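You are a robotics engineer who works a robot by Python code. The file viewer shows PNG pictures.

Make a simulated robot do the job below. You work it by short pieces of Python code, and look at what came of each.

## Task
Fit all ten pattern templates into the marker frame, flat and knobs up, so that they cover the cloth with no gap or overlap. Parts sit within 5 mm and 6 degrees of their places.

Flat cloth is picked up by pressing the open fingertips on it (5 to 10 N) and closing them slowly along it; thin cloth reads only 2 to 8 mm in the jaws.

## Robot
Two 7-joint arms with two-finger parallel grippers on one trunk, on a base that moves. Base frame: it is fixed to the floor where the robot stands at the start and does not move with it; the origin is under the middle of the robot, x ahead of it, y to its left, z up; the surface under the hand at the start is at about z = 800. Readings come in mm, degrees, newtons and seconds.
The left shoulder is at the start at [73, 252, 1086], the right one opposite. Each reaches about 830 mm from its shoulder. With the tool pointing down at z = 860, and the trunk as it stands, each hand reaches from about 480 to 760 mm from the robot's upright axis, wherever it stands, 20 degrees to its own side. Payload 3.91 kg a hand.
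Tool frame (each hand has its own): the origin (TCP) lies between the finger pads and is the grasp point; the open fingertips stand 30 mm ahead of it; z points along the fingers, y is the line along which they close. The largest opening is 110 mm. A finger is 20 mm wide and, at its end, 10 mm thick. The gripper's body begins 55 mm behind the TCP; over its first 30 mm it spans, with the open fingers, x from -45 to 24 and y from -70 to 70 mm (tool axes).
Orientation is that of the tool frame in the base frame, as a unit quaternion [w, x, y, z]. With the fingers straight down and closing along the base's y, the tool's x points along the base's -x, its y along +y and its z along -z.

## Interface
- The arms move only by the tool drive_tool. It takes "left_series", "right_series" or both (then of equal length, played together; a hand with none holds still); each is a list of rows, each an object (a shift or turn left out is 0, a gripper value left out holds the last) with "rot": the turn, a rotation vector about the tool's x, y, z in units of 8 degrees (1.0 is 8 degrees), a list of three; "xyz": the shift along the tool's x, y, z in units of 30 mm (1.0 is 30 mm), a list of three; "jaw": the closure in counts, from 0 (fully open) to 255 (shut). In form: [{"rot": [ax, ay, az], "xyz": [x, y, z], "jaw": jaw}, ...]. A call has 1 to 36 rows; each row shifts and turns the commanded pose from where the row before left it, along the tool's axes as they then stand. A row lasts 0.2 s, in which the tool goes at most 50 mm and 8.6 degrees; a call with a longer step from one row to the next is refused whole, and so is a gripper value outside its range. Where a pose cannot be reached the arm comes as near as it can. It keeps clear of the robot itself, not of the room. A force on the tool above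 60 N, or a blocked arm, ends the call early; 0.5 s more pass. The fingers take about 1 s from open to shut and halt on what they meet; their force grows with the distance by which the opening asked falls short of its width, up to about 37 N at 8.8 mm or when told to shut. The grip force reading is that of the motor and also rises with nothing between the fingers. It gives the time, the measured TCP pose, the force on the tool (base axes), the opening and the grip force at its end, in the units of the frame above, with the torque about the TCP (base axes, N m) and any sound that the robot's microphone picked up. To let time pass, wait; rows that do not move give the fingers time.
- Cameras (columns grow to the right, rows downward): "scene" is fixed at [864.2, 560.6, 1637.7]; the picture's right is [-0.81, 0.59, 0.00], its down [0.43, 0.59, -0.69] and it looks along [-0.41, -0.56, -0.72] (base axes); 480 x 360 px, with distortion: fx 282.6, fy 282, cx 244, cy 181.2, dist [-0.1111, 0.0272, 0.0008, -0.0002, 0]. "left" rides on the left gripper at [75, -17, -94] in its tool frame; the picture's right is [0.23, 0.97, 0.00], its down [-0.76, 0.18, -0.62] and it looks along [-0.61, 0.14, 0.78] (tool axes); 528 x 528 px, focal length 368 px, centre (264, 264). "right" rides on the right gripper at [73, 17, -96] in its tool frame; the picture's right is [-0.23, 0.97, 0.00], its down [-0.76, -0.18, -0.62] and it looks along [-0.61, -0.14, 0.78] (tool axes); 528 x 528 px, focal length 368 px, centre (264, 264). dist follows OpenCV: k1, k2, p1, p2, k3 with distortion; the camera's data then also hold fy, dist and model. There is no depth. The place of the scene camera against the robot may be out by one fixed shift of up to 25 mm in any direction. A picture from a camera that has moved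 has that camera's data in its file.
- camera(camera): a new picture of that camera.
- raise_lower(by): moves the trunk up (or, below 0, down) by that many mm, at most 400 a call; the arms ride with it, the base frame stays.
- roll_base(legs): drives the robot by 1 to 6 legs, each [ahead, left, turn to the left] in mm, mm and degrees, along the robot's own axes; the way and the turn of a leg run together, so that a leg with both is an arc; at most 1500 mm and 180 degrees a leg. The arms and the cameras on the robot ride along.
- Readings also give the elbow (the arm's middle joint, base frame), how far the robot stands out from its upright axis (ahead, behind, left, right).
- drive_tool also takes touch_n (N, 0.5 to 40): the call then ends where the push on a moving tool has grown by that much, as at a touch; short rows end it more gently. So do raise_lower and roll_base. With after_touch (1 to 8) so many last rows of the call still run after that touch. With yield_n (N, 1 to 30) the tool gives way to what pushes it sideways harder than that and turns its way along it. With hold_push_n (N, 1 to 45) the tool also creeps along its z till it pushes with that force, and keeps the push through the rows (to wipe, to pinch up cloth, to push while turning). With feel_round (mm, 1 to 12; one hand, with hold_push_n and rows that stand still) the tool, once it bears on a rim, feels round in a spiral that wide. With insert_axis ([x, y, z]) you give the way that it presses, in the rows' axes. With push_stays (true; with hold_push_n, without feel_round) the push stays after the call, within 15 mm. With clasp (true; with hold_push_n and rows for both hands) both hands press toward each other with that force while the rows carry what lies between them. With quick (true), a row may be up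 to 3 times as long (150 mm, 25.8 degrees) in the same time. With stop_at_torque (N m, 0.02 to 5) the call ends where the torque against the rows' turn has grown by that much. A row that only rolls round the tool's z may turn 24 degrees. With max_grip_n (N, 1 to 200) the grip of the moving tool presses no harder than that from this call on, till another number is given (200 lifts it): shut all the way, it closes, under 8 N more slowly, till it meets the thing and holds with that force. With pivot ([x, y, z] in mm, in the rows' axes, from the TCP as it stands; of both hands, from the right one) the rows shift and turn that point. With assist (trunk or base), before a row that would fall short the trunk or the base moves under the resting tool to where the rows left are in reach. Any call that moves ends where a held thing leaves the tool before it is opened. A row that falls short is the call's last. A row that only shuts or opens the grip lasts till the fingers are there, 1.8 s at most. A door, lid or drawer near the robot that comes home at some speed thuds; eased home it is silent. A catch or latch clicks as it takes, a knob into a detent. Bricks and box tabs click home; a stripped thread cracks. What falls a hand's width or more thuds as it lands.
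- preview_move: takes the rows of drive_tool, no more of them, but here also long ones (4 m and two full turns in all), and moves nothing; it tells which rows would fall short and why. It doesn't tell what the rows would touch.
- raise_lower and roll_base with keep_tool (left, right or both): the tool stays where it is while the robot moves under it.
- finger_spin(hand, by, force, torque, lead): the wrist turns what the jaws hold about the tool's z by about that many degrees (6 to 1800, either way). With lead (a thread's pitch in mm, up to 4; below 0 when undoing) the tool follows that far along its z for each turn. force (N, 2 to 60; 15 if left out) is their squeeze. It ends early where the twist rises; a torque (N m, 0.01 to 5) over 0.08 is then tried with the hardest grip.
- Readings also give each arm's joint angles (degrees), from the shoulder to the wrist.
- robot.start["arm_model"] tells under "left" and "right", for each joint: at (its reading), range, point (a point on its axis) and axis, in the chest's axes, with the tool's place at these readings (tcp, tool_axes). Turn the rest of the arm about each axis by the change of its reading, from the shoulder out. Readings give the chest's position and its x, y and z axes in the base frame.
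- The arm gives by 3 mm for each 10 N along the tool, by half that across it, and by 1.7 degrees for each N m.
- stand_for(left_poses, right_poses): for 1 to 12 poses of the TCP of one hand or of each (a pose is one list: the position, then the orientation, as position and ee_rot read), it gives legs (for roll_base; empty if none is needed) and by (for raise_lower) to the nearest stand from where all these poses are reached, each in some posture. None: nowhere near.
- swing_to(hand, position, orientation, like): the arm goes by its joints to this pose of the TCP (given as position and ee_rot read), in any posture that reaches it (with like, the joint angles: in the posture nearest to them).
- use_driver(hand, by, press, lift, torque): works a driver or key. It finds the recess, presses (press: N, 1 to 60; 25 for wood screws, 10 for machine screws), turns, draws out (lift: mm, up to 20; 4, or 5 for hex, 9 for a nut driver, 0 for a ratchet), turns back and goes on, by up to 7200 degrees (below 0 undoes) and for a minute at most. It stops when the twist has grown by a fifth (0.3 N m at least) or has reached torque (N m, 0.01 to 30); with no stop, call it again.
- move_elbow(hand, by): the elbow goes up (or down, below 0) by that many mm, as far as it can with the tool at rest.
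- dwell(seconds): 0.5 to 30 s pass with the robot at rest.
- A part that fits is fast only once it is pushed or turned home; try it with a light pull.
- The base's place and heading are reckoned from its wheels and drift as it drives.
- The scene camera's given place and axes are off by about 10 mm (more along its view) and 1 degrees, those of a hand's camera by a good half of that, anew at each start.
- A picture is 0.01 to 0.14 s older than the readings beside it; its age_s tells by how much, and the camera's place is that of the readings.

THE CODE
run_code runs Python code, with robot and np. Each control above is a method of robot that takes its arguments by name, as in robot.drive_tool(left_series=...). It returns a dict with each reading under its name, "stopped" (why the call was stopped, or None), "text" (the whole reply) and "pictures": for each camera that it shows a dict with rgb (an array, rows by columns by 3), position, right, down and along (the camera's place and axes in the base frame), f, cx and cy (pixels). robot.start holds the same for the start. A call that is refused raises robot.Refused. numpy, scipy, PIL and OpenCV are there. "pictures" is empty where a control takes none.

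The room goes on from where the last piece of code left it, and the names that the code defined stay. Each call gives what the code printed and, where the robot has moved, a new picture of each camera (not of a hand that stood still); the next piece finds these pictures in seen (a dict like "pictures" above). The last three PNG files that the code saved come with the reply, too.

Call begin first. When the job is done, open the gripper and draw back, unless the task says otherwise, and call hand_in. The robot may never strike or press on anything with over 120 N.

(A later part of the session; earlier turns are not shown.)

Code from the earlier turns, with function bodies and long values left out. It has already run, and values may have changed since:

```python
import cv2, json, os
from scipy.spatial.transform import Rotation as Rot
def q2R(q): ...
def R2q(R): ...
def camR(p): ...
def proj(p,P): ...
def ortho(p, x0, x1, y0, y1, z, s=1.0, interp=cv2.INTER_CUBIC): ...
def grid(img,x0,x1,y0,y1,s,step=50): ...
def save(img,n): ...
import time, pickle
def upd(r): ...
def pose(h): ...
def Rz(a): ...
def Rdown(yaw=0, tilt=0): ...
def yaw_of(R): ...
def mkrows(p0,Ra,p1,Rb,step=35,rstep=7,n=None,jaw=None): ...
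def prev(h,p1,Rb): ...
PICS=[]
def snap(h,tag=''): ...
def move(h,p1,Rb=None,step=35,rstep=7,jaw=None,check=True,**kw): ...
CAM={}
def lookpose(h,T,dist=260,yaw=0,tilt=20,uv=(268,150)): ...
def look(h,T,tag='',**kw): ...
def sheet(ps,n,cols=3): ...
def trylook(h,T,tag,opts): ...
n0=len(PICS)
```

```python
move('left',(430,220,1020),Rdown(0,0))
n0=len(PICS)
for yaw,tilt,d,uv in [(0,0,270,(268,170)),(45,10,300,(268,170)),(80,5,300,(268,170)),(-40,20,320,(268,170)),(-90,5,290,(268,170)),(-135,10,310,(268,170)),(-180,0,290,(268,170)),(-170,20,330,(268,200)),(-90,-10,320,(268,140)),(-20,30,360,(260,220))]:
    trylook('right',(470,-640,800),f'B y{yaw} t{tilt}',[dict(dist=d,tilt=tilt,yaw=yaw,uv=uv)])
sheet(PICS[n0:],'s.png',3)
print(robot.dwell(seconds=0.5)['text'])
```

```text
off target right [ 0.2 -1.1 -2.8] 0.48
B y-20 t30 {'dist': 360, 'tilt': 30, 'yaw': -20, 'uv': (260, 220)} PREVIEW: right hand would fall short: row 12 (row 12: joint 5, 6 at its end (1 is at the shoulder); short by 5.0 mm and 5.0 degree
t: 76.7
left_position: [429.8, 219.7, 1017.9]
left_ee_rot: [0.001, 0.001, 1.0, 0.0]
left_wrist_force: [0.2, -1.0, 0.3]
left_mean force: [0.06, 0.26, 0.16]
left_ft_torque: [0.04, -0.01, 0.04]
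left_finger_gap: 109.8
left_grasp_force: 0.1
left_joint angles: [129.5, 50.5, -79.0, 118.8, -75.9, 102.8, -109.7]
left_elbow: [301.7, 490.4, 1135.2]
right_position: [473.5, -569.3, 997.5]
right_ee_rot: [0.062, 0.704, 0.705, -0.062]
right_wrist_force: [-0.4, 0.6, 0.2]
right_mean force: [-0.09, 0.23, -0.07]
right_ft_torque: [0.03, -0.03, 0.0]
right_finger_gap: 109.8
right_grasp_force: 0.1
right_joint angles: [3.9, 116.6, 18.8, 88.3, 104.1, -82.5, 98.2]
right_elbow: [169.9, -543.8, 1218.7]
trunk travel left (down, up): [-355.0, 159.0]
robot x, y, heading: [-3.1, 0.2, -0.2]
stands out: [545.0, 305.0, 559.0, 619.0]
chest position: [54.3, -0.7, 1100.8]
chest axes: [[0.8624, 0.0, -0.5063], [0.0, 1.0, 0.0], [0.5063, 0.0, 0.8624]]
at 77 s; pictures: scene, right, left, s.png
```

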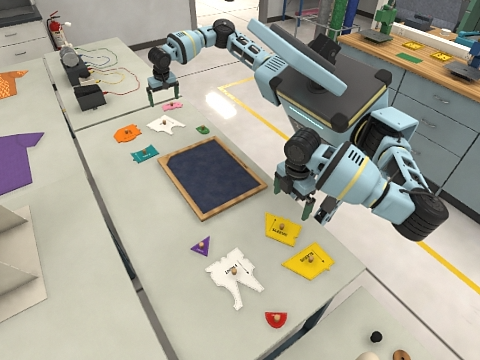

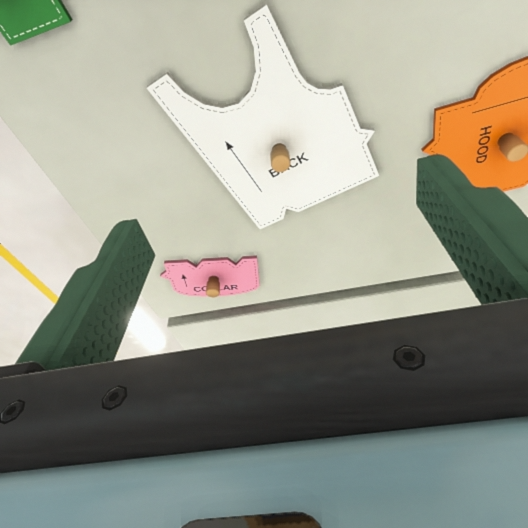

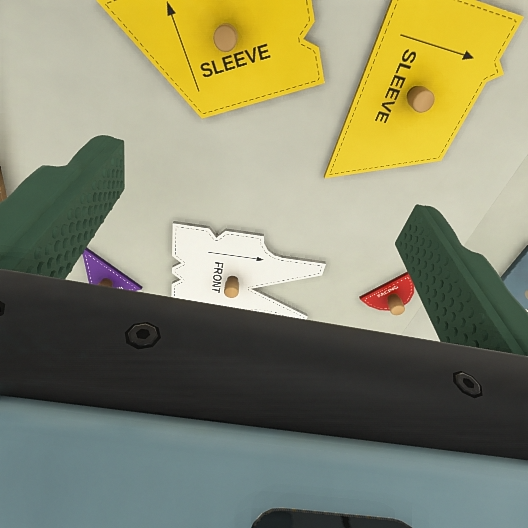

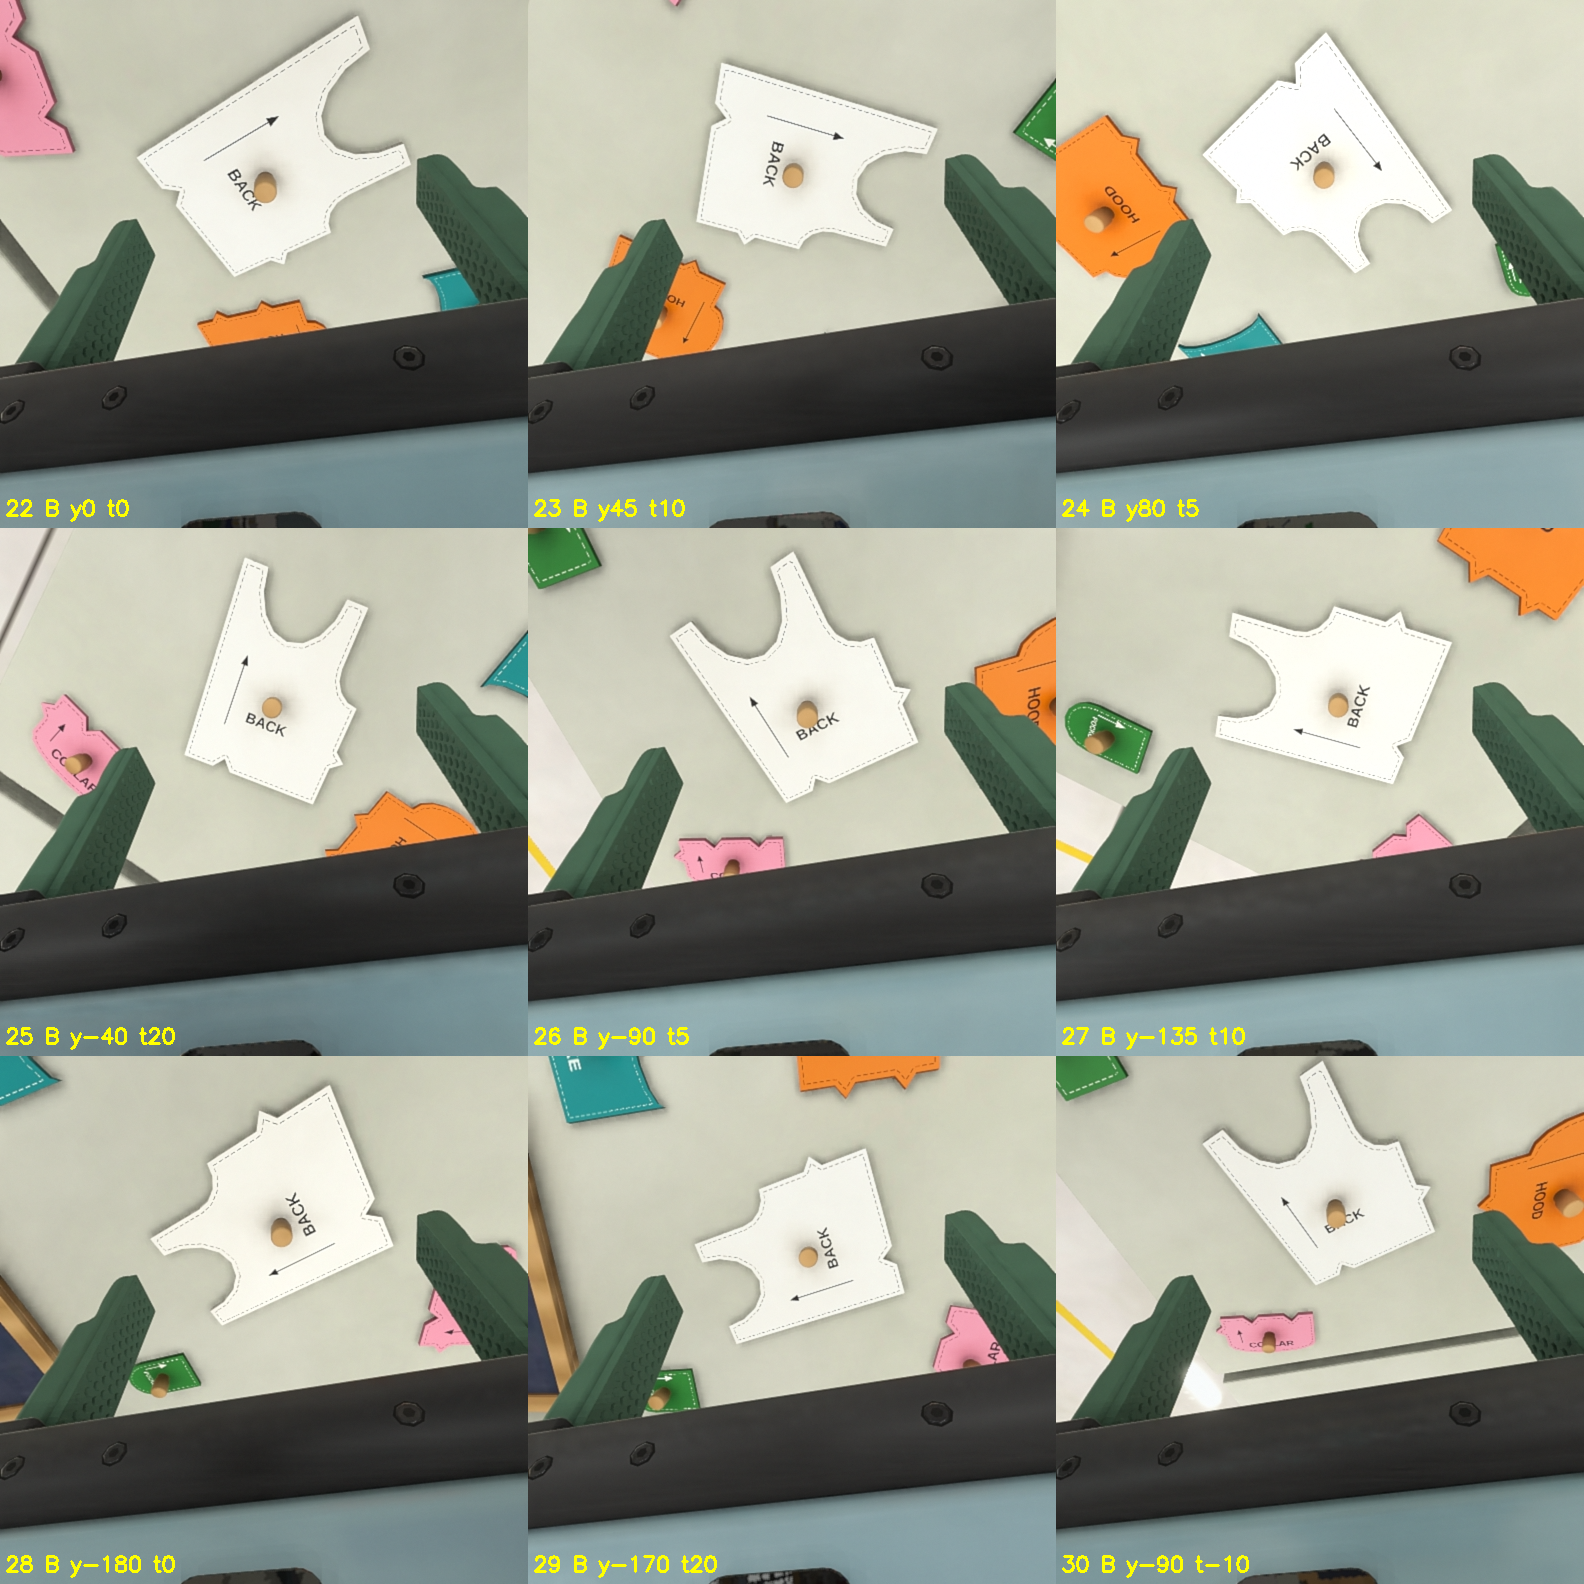

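```python
n0=len(PICS)
move('right',(430,-480,1020),Rdown(0,0))
opts=lambda d,uv=(268,150):[dict(dist=d,tilt=t,yaw=y,uv=uv) for t,y in [(15,0),(5,0),(0,0),(-10,0)]]
for tag,T,d in [('Fc',(470,-210,800),420),('NR',(350,-370,800),260),('FR',(590,-360,800),260),('FL',(590,-50,800),260),('NL',(350,-50,800),260)]:
    trylook('right',T,'R '+tag,opts(d))
move('right',(400,-500,1020),Rdown(0,0))
sheet(PICS[n0:],'s.png',3)
```

```text
off target right [ 2.9  0.6 -0.6] 0.52
R FL {'dist': 260, 'tilt': 15, 'yaw': 0, 'uv': (268, 150)} PREVIEW: right hand would fall short: row 2, 3, 4, 5, 6, 7, 8, 9 (row 2: joint 2 at its end (1 is at the shoulder); short by 17.0 
R FL {'dist': 260, 'tilt': 5, 'yaw': 0, 'uv': (268, 150)} PREVIEW: right hand would fall short: row 3, 4, 5, 6, 7, 8, 9 (row 3: joint 2 at its end (1 is at the shoulder); short by 13.0 mm 
R FL {'dist': 260, 'tilt': 0, 'yaw': 0, 'uv': (268, 150)} PREVIEW: right hand would fall short: row 4, 5, 6, 7, 8, 9 (row 4: joint 2 at its end (1 is at the shoulder); short by 23.0 mm and
R FL {'dist': 260, 'tilt': -10, 'yaw': 0, 'uv': (268, 150)} PREVIEW: right hand would fall short: row 6, 7, 8, 9, 10 (row 6: joint 2 at its end (1 is at the shoulder); short by 14.0 mm and 1
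R NL {'dist': 260, 'tilt': 15, 'yaw': 0, 'uv': (268, 150)} PREVIEW: right hand would fall short: row 10, 11, 12 (row 10: joint 2 at its end (1 is at the shoulder); short by 28.0 mm and 0.0 
R NL {'dist': 260, 'tilt': 5, 'yaw': 0, 'uv': (268, 150)} PREVIEW: right hand would fall short: row 10, 11, 12 (row 10: joint 2 at its end (1 is at the shoulder); short by 9.0 mm and 0.0 d
R NL {'dist': 260, 'tilt': 0, 'yaw': 0, 'uv': (268, 150)} PREVIEW: right hand would fall short: row 10, 11, 12 (row 10: joint 2 at its end (1 is at the shoulder); short by 5.0 mm and 0.0 d
R NL {'dist': 260, 'tilt': -10, 'yaw': 0, 'uv': (268, 150)} PREVIEW: right hand would fall short: row 11, 12, 13 (row 11: joint 2 at its end (1 is at the shoulder); short by 11.0 mm and 1.0
at 89 s; pictures: scene, right, s.png
```

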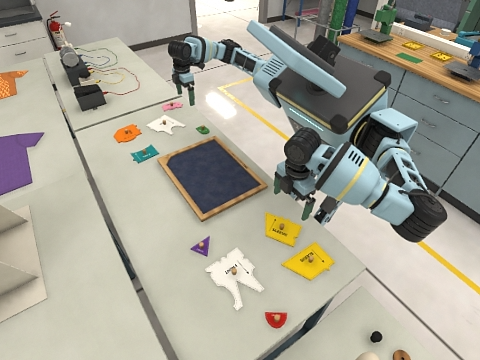

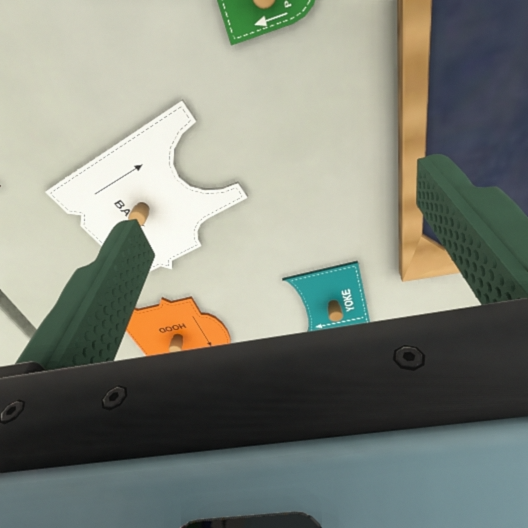

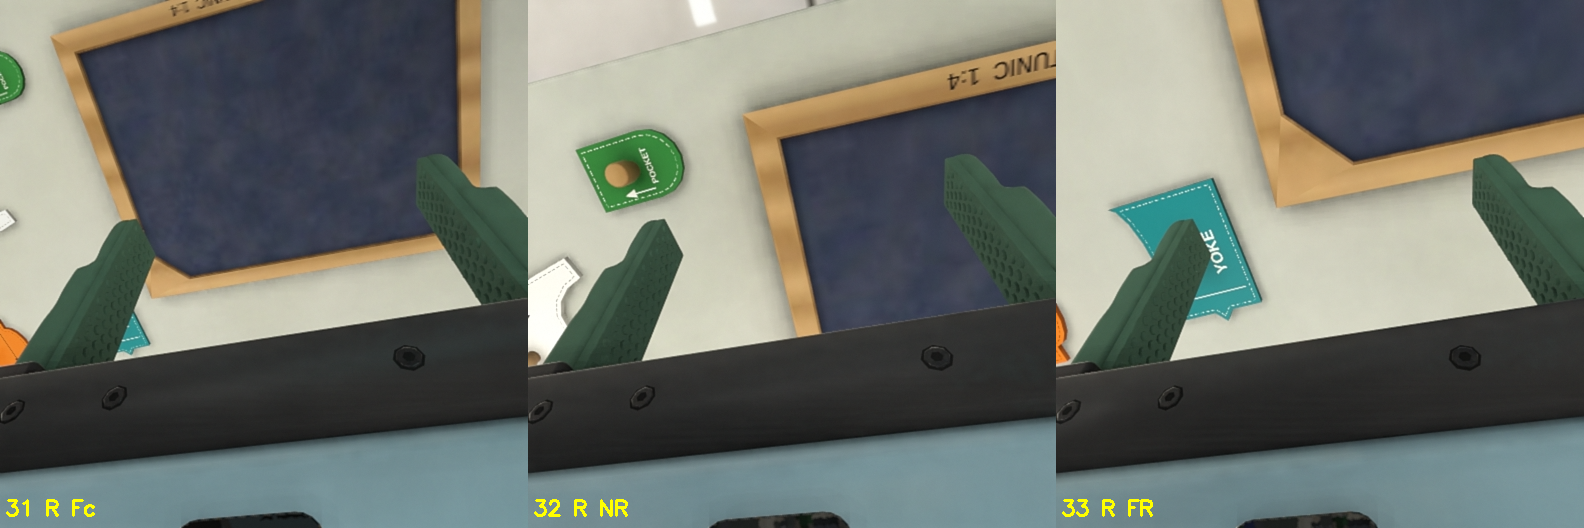

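```python
n0=len(PICS)
opts=lambda d,uv=(268,150):[dict(dist=d,tilt=t,yaw=y,uv=uv) for t,y in [(15,0),(5,0),(0,-20),(-10,-30)]]
for tag,T,d in [('NL',(350,-50,800),260),('FL',(590,-50,800),260),('Fc',(450,-190,800),420),('NR',(360,-330,800),280)]:
    trylook('left',T,'L '+tag,opts(d))
move('left',(430,150,1020),Rdown(0,0))
sheet(PICS[n0:],'s.png',3)
pickle.dump(PICS,open('pics.pkl','wb'))
```

```text
L FL {'dist': 260, 'tilt': 15, 'yaw': 0, 'uv': (268, 150)} PREVIEW: left hand would fall short: row 7 (row 7: the arm would meet the robot's body; short by 35.0 mm and 0.0 degrees; no clear
L Fc {'dist': 420, 'tilt': 15, 'yaw': 0, 'uv': (268, 150)} PREVIEW: left hand would fall short: row 2, 3, 4, 5, 6, 7, 8 (row 2: the arm would meet the robot's body; short by 9.0 mm and 0.0 
L Fc {'dist': 420, 'tilt': 5, 'yaw': 0, 'uv': (268, 150)} PREVIEW: left hand would fall short: row 4, 5, 6, 7, 8, 9 (row 4: the arm would meet the robot's body; short by 20.0 mm and 0.0 de
L Fc {'dist': 420, 'tilt': 0, 'yaw': -20, 'uv': (268, 150)} PREVIEW: left hand would fall short: row 6, 7, 8, 9 (row 6: the arm would meet the robot's body; short by 22.0 mm and 2.0 degrees;
L NR {'dist': 280, 'tilt': 15, 'yaw': 0, 'uv': (268, 150)} PREVIEW: left hand would fall short: row 1, 2, 3, 4, 5, 6, 7 (row 1: the arm would meet the robot's body; short by 32.0 mm and 6.0
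L NR {'dist': 280, 'tilt': 5, 'yaw': 0, 'uv': (268, 150)} PREVIEW: left hand would fall short: row 1, 2, 3, 4, 5, 6, 7 (row 1: the arm would meet the robot's body; short by 32.0 mm and 5.0
L NR {'dist': 280, 'tilt': 0, 'yaw': -20, 'uv': (268, 150)} PREVIEW: left hand would fall short: row 1, 2, 3, 4, 5, 6, 7 (row 1: the arm would meet the robot's body; short by 31.0 mm and 2.0
L NR {'dist': 280, 'tilt': -10, 'yaw': -30, 'uv': (268, 150)} PREVIEW: left hand would fall short: row 1, 2, 3, 4, 5, 6 (row 1: the arm would meet the robot's body; short by 34.0 mm and 0.0 de
  off target left [ 2.6  0.9 -1.7] 0.38
at 100 s; pictures: scene, left, s.png
```

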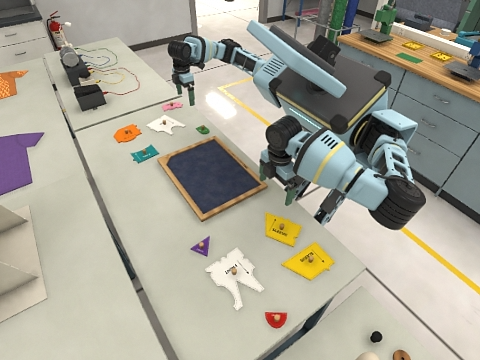

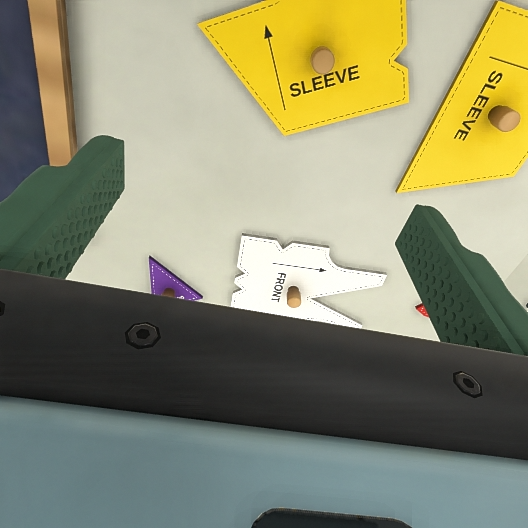

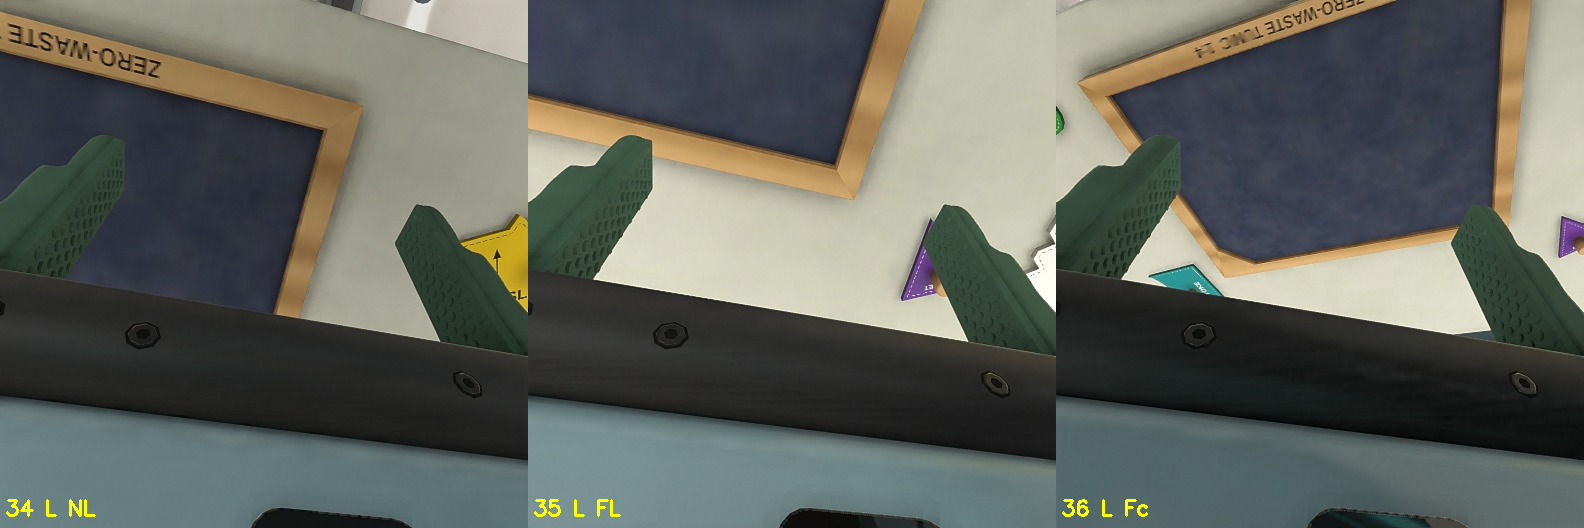

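```python
from scipy.optimize import least_squares
def px2w(r,c,B,s): return np.stack([B[1]-(np.asarray(r)+.5)/s, B[3]-(np.asarray(c)+.5)/s],-1)
def w2px(P,B,s): P=np.asarray(P); return np.stack([(B[3]-P[...,1])*s-.5,(B[1]-P[...,0])*s-.5],-1) # col,row
def backproj(p,uv,z):
    uv=np.asarray(uv,float)
    d=np.stack([(uv[...,0]-p['cx'])/p['f'],(uv[...,1]-p['cy'])/p['f'],np.ones(uv.shape[:-1])],-1)@camR(p).T
    t=(z-p['position'][2])/d[...,2]
    return p['position']+d*t[...,None]
BA_=(310,510,70,270); BB_=(370,570,-740,-540)
ims=[ortho(PICS[i],*BA_,805,2) for i in [2,13,14,15,16,17,18,19]]
ims2=[ortho(PICS[i],*BB_,805,2) for i in [9,22,23,24,26,27,28,29]]
ims=[grid(i,*BA_,2) for i in ims]+[grid(i,*BB_,2) for i in ims2]
save(np.vstack([np.hstack(ims[i:i+4]) for i in range(0,16,4)]),'s.png')
```

```text
at 100 s; pictures: s.png
```

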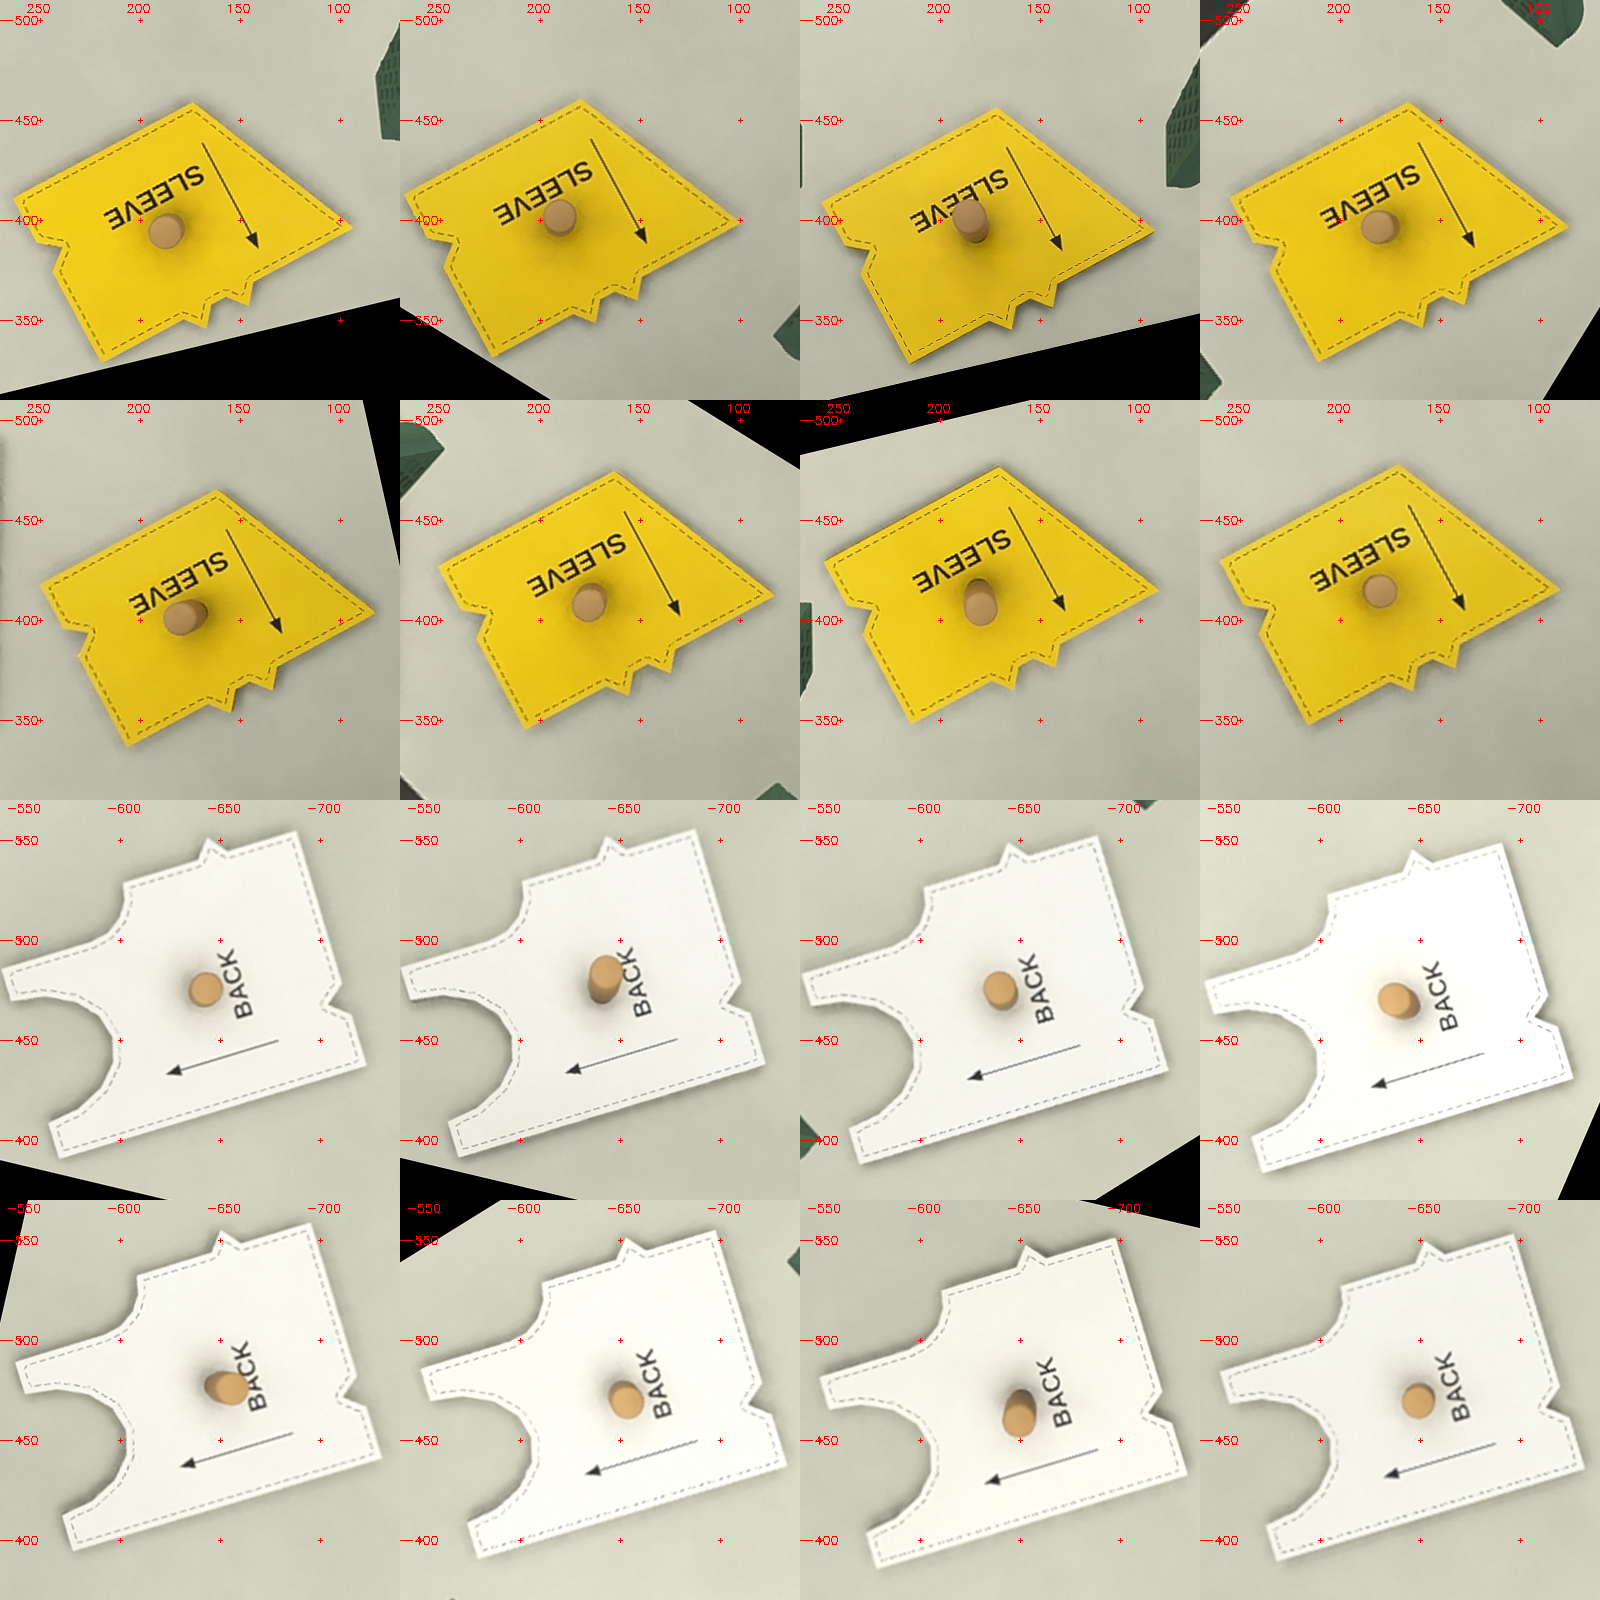

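```python
GM={}
def mk(polys):
    m=np.full((528,528),255,np.uint8)
    for P in polys: cv2.fillPoly(m,[np.array(P,np.int32)],0)
    return cv2.erode(m,np.ones((7,7),np.uint8),borderValue=0)
GM['left']=mk([[(0,200),(40,165),(70,162),(90,135),(125,135),(127,195),(68,285),(0,285)],[(0,268),(528,352),(528,528),(0,528)],[(395,243),(412,203),(435,205),(460,245),(495,262),(500,285),(528,305),(528,360),(440,345)]])
GM['right']=mk([[(15,365),(75,268),(95,258),(117,220),(137,218),(156,255),(116,365)],[(0,350),(50,365),(528,296),(528,528),(0,528)],[(415,157),(435,152),(452,158),(473,185),(500,185),(528,212),(528,300),(482,305),(415,205)]])
def omask(p,B,z,s,gm=None):
    q=dict(p); q['rgb']=GM[p['hand']] if gm is None else gm
    return ortho(q,*B,z,s,cv2.INTER_NEAREST)
def feat(im,s):
    g=cv2.cvtColor(im,cv2.COLOR_RGB2GRAY).astype(np.float32); g=np.log(g+20)
    return cv2.GaussianBlur(g,(0,0),0.5*s)-cv2.GaussianBlur(g,(0,0),2.0*s)
def piece_mask(im,seedrc,kind):
    hsv=cv2.cvtColor(im,cv2.COLOR_RGB2HSV)
    if kind=='yellow': m=(hsv[...,1]>120)
    else: m=(im[...,2]>222)
    m=m.astype(np.uint8); m=cv2.morphologyEx(m,cv2.MORPH_CLOSE,np.ones((5,5),np.uint8))
    cs,_=cv2.findContours(m,cv2.RETR_EXTERNAL,cv2.CHAIN_APPROX_NONE)
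    c=max(cs,key=cv2.contourArea); o=np.zeros_like(m); cv2.drawContours(o,[c],-1,1,-1); return o
def match_set(ids,ref,B,kind,knob,s=3,z=805):
    rim=ortho(PICS[ref],*B,z,s); rm=piece_mask(rim,None,kind)
    rm=cv2.erode(rm,np.ones((3,3),np.uint8))
    kc=w2px(knob,B,s); cv2.circle(rm,(int(kc[0]),int(kc[1])),int(17*s),0,-1)
    rf=feat(rim,s)
    ys,xs=np.nonzero(rm); hull=cv2.convexHull(np.stack([xs,ys],1)); pts=cv2.approxPolyDP(hull,6*s,True)[:,0].astype(float)
    pts=pts*0.85+0.15*pts.mean(0)
    out={}
    for i in ids:
        p=PICS[i]; im=ortho(p,*B,z,s); f=feat(im,s); vm=omask(p,B,z,s)
        f[vm==0]=0
        pad=20*s
        cc=cv2.matchTemplate(cv2.copyMakeBorder(cv2.GaussianBlur(f,(0,0),s),pad,pad,pad,pad,0),cv2.GaussianBlur(rf,(0,0),s)*rm,cv2.TM_CCORR)
        _,_,_,loc=cv2.minMaxLoc(cc); sh=np.array(loc)-pad
        # warp maps picture i -> reference
        W=np.array([[1,0,-sh[0]],[0,1,-sh[1]],[0,0,1]],np.float32)
        try:
            for g in (4*s+1,2*s+1,3):
                g=g|1
                c,W=cv2.findTransformECC(f,rf,W,cv2.MOTION_HOMOGRAPHY,(3,100,1e-6),rm,g)
        except cv2.error as e: print(i,'fail'); continue
        q=cv2.perspectiveTransform(pts[None],np.linalg.inv(W))[0]
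        w=px2w(q[:,1],q[:,0],B,s); uv=proj(p,np.c_[w,np.full(len(w),z)])
        out[i]=uv; print(i,round(c,3),sh/s,end=' | ')
    print()
    return px2w(pts[:,1],pts[:,0],B,s),out
BA_=(310,510,70,280); BB_=(370,570,-750,-525)
ptsA,obsA=match_set([0,2,13,14,15,16,17,18,19,20,21],2,BA_,'yellow',(395,186))
ptsB,obsB=match_set([1,9,22,23,24,25,26,27,28,29,30],9,BB_,'white',(476,-642))
def corr(p,x):
    q=dict(p); R=camR(p); q['position']=p['position']+R@x[:3]; R2=R@Rot.from_rotvec(np.radians(x[3:6])).as_matrix()
    q['right'],q['down'],q['along']=R2.T
    if len(x)>6: q['f']=p['f']*(1+x[6])
    return q
def via_tcp(p):
    q=dict(p); t,Rc=CAMN[p['hand']]; q['position']=p['tp']+p['tR']@t; q['right'],q['down'],q['along']=(p['tR']@Rc).T; return q
CAMN={}
for h in ('left','right'):
    ps=[p for p in PICS if p['hand']==h]
    CAMN[h]=(np.mean([p['tR'].T@(p['position']-p['tp']) for p in ps],0),Rot.from_matrix([p['tR'].T@camR(p) for p in ps]).mean().as_matrix())
    print(h,CAMN[h][0],np.std([p['tR'].T@(p['position']-p['tp']) for p in ps],0))
def calib(pts,obs,src=lambda p:p,usef=False):
    n=len(pts)
    def res(x):
        P=np.c_[x[8:].reshape(n,2),np.full(n,x[7])]
        xx=x[:7].copy()
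        if not usef: xx[6]=0
        r=[(proj(corr(src(PICS[i]),xx),P)-uv).ravel() for i,uv in obs.items()]
        return np.concatenate(r+[x[:3]/20,x[3:6]/2,[x[6]*10]])
    s=least_squares(res,np.r_[np.zeros(7),805,pts.ravel()],x_scale='jac')
    r=s.fun[:-7].reshape(len(obs),n,2)
    print('x',np.round(s.x[:8],3),'rms',r.std()); print(np.round(r.mean(1),1).tolist())
    return s.x
for pts,obs in((ptsA,obsA),(ptsB,obsB)):
    calib(pts,obs); calib(pts,obs,usef=True); calib(pts,obs,via_tcp)
```

```text
0 0.986 [0.         1.66666667] | 2 1.0 [0. 0.] | 13 0.994 [-5.33333333 -2.        ] | 14 0.987 [2.66666667 1.66666667] | 15 0.993 [ 8.         -0.33333333] | 16 0.993 [12.33333333 -7.        ] | 17 0.995 [ 11.33333333 -16.        ] | 18 0.995 [  3.66666667 -18.        ] | 19 0.988 [  3. -19.] | 20 0.98 [15.         -6.33333333] | 21 0.971 [3. 2.] | 
1 0.958 [-1.33333333  1.        ] | 9 1.0 [0. 0.] | 22 0.988 [-0.66666667 -0.66666667] | 23 0.987 [0.66666667 2.33333333] | 24 0.979 [2.66666667 6.33333333] | 25 0.992 [ 2.66666667 -2.        ] | 26 0.992 [ 7.         -3.66666667] | 27 0.984 [9.33333333 0.        ] | 28 0.978 [9.33333333 4.33333333] | 29 0.987 [8.66666667 1.33333333] | 30 0.941 [ 6.66666667 -3.        ] | 
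left [ 75.5033931  -17.12460005 -93.47883168] [1.07308662 1.32110821 0.91940776]
right [ 72.8385845   16.19334461 -95.95625182] [1.21989148 1.11474296 0.93084935]
x [ 1.39100e+00  5.11300e+00  3.13000e-01 -6.98000e-01 -8.30000e-01
 -7.59000e-01 -0.00000e+00  8.01817e+02] rms 0.7836136826837272
[[0.2, -0.5], [-1.1, -0.4], [0.6, 0.1], [0.8, 0.6], [-0.3, -0.1], [-0.0, -1.0], [0.4, 1.8], [-0.6, -1.4], [1.0, 0.8], [-0.4, 0.5], [-0.6, -0.4]]
x [ 1.39100e+00  5.19600e+00  5.40000e-02 -6.77000e-01 -8.30000e-01
 -7.56000e-01  1.00000e-03  8.01827e+02] rms 0.7835054006877087
[[0.2, -0.5], [-1.1, -0.4], [0.6, 0.1], [0.8, 0.6], [-0.3, -0.1], [-0.0, -1.0], [0.4, 1.8], [-0.6, -1.4], [1.0, 0.8], [-0.4, 0.5], [-0.6, -0.4]]
x [-5.92800e+00  1.19030e+01 -3.98100e+00  8.90000e-02 -7.20000e-02
  1.46500e+00  0.00000e+00  8.06493e+02] rms 1.0276080262006995
[[-1.0, 1.6], [1.2, 0.2], [-1.9, -1.3], [-1.3, 0.3], [0.3, 0.7], [1.2, 1.3], [0.8, -0.6], [-0.0, -1.4], [-0.5, -0.8], [1.1, 0.1], [0.1, -0.2]]
x [-6.71900e+00  5.65000e-01 -6.16300e+00 -8.10000e-02  2.54000e-01
  2.37000e-01 -0.00000e+00  8.06367e+02] rms 0.6357796947655072
[[-0.4, -0.1], [-0.1, 0.6], [-0.6, 0.0], [0.9, -0.9], [-0.5, 0.7], [1.0, -0.1], [-0.9, -0.3], [-0.1, -0.6], [-0.1, -0.5], [0.8, 0.4], [0.1, 0.7]]
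x [-6.71700e+00  5.74000e-01 -6.34700e+00 -7.90000e-02  2.53000e-01
  2.38000e-01  1.00000e-03  8.06349e+02] rms 0.635697691581527
[[-0.4, -0.0], [-0.1, 0.6], [-0.6, 0.0], [0.9, -0.9], [-0.5, 0.7], [1.0, -0.1], [-0.9, -0.3], [-0.1, -0.6], [-0.1, -0.5], [0.8, 0.4], [0.1, 0.7]]
x [-5.63100e+00  5.08300e+00 -7.69100e+00  6.78000e-01  2.34000e-01
 -1.00000e-03  0.00000e+00  8.05139e+02] rms 0.7183270718674719
[[0.4, 0.2], [-0.0, 0.0], [-0.2, -0.0], [0.4, 0.8], [-0.1, -1.8], [-0.0, -0.2], [-0.8, 0.8], [0.4, 0.3], [-0.8, 0.5], [-0.6, -0.0], [1.4, -0.4]]
at 100 s; pictures: none, as the robot has not moved
```

```python
def toolpose(p):
    # average of the TCP reading and of the tool pose implied by the camera reading
    t,Rc=CAMN[p['hand']]
    R2=camR(p)@Rc.T
    R=Rot.from_matrix([R2,p['tR']]).mean().as_matrix()
    P=0.5*(p['tp']+p['position']-R@t)
    return P,R
def mkcam(p,P,R,x):
    t,Rc=CAMN[p['hand']]
    q=dict(p); q['position']=P+R@(t+x[:3]); Rr=R@Rc@Rot.from_rotvec(np.radians(x[3:6])).as_matrix()
    q['right'],q['down'],q['along']=Rr.T; q['TP']=P; q['TR']=R; return q
def calib2(pts,obs,spx=0.15,sp=0.55,sr=0.1):
    n=len(pts); ids=list(obs); m=len(ids); TP=[toolpose(PICS[i]) for i in ids]
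    def res(x):
        P=np.c_[x[7:7+2*n].reshape(n,2),np.full(n,x[6])]; d=x[7+2*n:].reshape(m,6); r=[]
        for k,i in enumerate(ids):
            q=mkcam(PICS[i],TP[k][0]+d[k,:3],Rot.from_rotvec(np.radians(d[k,3:])).as_matrix()@TP[k][1],x[:6])
            r.append((proj(q,P)-obs[i]).ravel()/spx)
        return np.concatenate(r+[(d[:,:3]/sp).ravel(),(d[:,3:]/sr).ravel(),x[:3]/5,x[3:6]/0.7])
    s=least_squares(res,np.r_[np.zeros(6),805,pts.ravel(),np.zeros(6*m)],x_scale='jac')
    C=np.linalg.inv(s.jac.T@s.jac); d=s.x[7+2*n:].reshape(m,6)
    print('x',np.round(s.x[:7],2),'sd',np.round(np.sqrt(np.diag(C))[:7],2),'px rms',round(s.fun[:2*n*m].std()*spx,3),'d sd',np.round(d.std(0),2))
    return s.x[:7]
XL=calib2(ptsA,obsA); XR=calib2(ptsB,obsB)
for h in ('left','right'):
    print(np.std([np.degrees(Rot.from_matrix(p['tR']@CAMN[h][1]@camR(p).T).as_rotvec()) for p in PICS if p['hand']==h],0))
```

```text
x [-8.3200e+00  1.7000e-01 -6.5700e+00  9.0000e-02 -4.7000e-01  8.0000e-02
  8.0517e+02] sd [0.64 0.54 1.33 0.09 0.15 0.24 1.13] px rms 0.034 d sd [0.37 0.2  0.29 0.02 0.04 0.05]
x [ 1.8000e+00 -2.7000e+00 -6.0900e+00  3.6000e-01 -2.7000e-01 -1.8000e-01
  8.0597e+02] sd [0.71 0.57 1.54 0.07 0.14 0.21 1.32] px rms 0.061 d sd [0.3  0.26 0.59 0.04 0.04 0.05]
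[0.08110978 0.11308622 0.16212602]
[0.14383163 0.1369141  0.11981237]
at 100 s; pictures: none, as the robot has not moved
```

```python
for spx in (0.08,0.3):
    calib2(ptsA,obsA,spx); calib2(ptsB,obsB,spx)
CAL={'left':XL[:6].copy(),'right':XR[:6].copy()}
def cal(p):
    P,R=toolpose(p); return mkcam(p,P,R,CAL[p['hand']])
def toolcam(p,x=None):
    return mkcam(p,np.zeros(3),np.eye(3),CAL[p['hand']] if x is None else x)
outs=[]
for i in (14,22):
    p=PICS[i]; S=4
    im=cv2.resize(p['rgb'],None,fx=S,fy=S,interpolation=cv2.INTER_CUBIC)
    for x,col in ((np.zeros(6),(255,0,0)),(None,(0,0,255))):
        q=toolcam(p,x)
        for sy in (-1,1):
            pts=np.array([[10,55*sy,-20],[10,55*sy,30],[-10,55*sy,30],[-10,55*sy,-20],[-10,55*sy,30],[10,55*sy,30],[10,65*sy,30]])
            uv=(proj(q,pts)+.5)*S-.5
            cv2.polylines(im,[uv.astype(np.int32)],False,col,1,cv2.LINE_AA)
    outs.append(np.hstack([im[120*S:320*S,10*S:190*S],im[120*S:320*S,350*S:528*S]]))
save(np.vstack(outs),'s.png')
```

```text
x [-8.4600e+00  2.3000e-01 -6.6700e+00  1.3000e-01 -4.7000e-01  8.0000e-02
  8.0516e+02] sd [0.54 0.42 1.27 0.06 0.12 0.19 1.09] px rms 0.029 d sd [0.38 0.22 0.33 0.02 0.04 0.06]
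x [ 1.8500e+00 -2.6100e+00 -6.0800e+00  3.5000e-01 -2.9000e-01 -1.6000e-01
  8.0584e+02] sd [0.63 0.46 1.46 0.05 0.12 0.18 1.26] px rms 0.054 d sd [0.32 0.27 0.65 0.05 0.05 0.06]
x [-7.9000e+00  8.0000e-02 -6.3100e+00  0.0000e+00 -4.8000e-01  1.0000e-01
  8.0506e+02] sd [0.87 0.74 1.49 0.14 0.18 0.29 1.19] px rms 0.056 d sd [0.35 0.18 0.22 0.02 0.04 0.04]
x [ 1.7600e+00 -2.8400e+00 -5.9700e+00  3.6000e-01 -2.4000e-01 -1.9000e-01
  8.0603e+02] sd [0.9  0.75 1.69 0.12 0.17 0.25 1.37] px rms 0.088 d sd [0.28 0.24 0.43 0.03 0.03 0.04]
at 100 s; pictures: s.png
```

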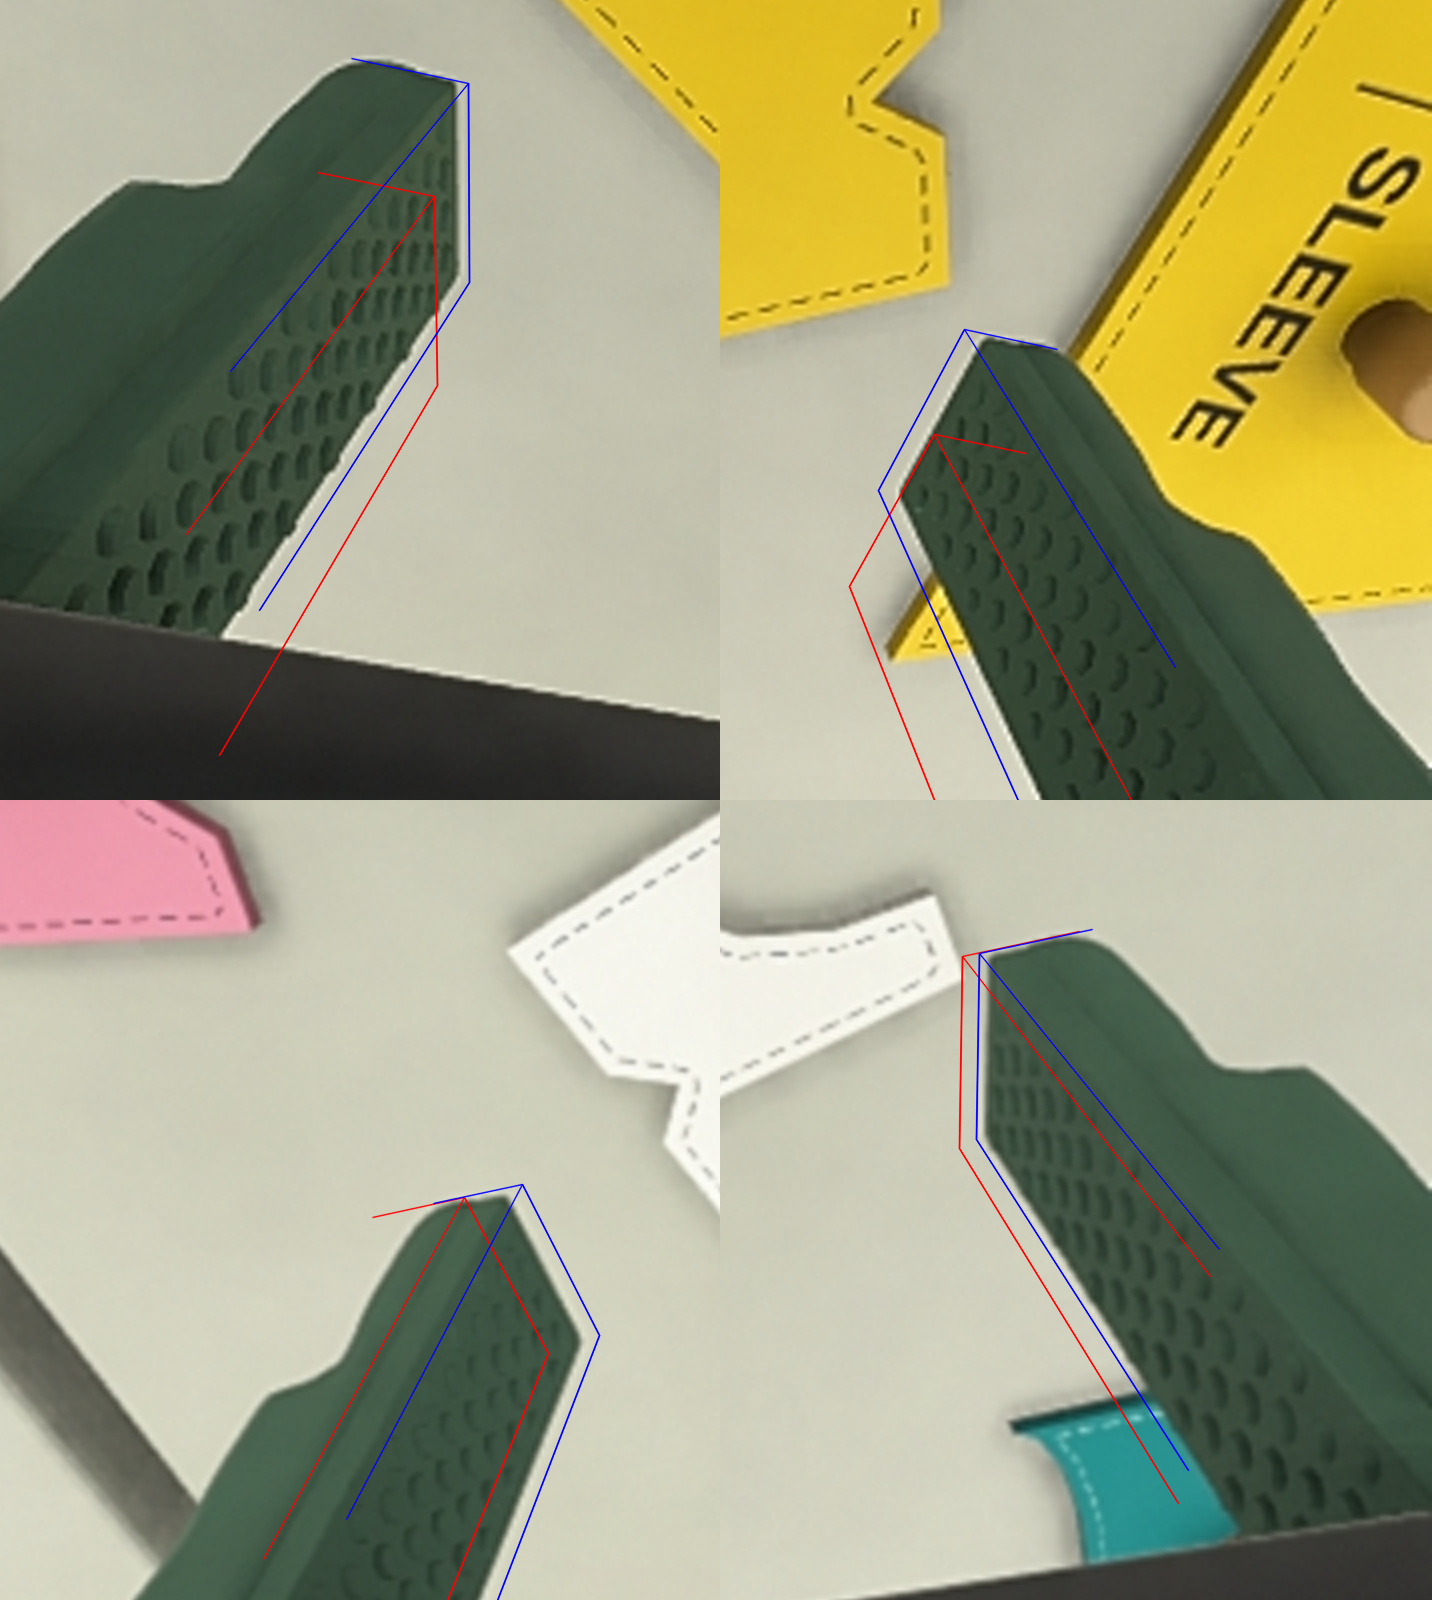

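```python
ZT=805.5
PI={'slvA':(2,(404,180)),'slvB':(4,(420,325)),'facing':(5,(615,390)),'front':(6,(640,225)),'gusset':(7,(668,80)),
    'pocket':(8,(335,-480)),'back':(9,(472,-640)),'collar':(10,(362,-775)),'hood':(11,(655,-680)),'yoke':(12,(645,-485))}
ims=[]
for n,(i,c) in PI.items():
    B=(c[0]-100,c[0]+100,c[1]-100,c[1]+100)
    ims.append(grid(ortho(cal(PICS[i]),*B,ZT,2),*B,2))
ims+= [np.zeros_like(ims[0])]*2
save(np.vstack([np.hstack(ims[i:i+4]) for i in range(0,12,4)]),'s.png')
B=(290,650,-430,20)
ims=[]
for i in (31,32,33,34,35,36):
    ims.append(grid(ortho(cal(PICS[i]),*B,808,1.2),*B,1.2))
save(np.vstack([np.hstack(ims[i:i+3]) for i in range(0,6,3)]),'f.png')
```

```text
at 100 s; pictures: s.png, f.png
```

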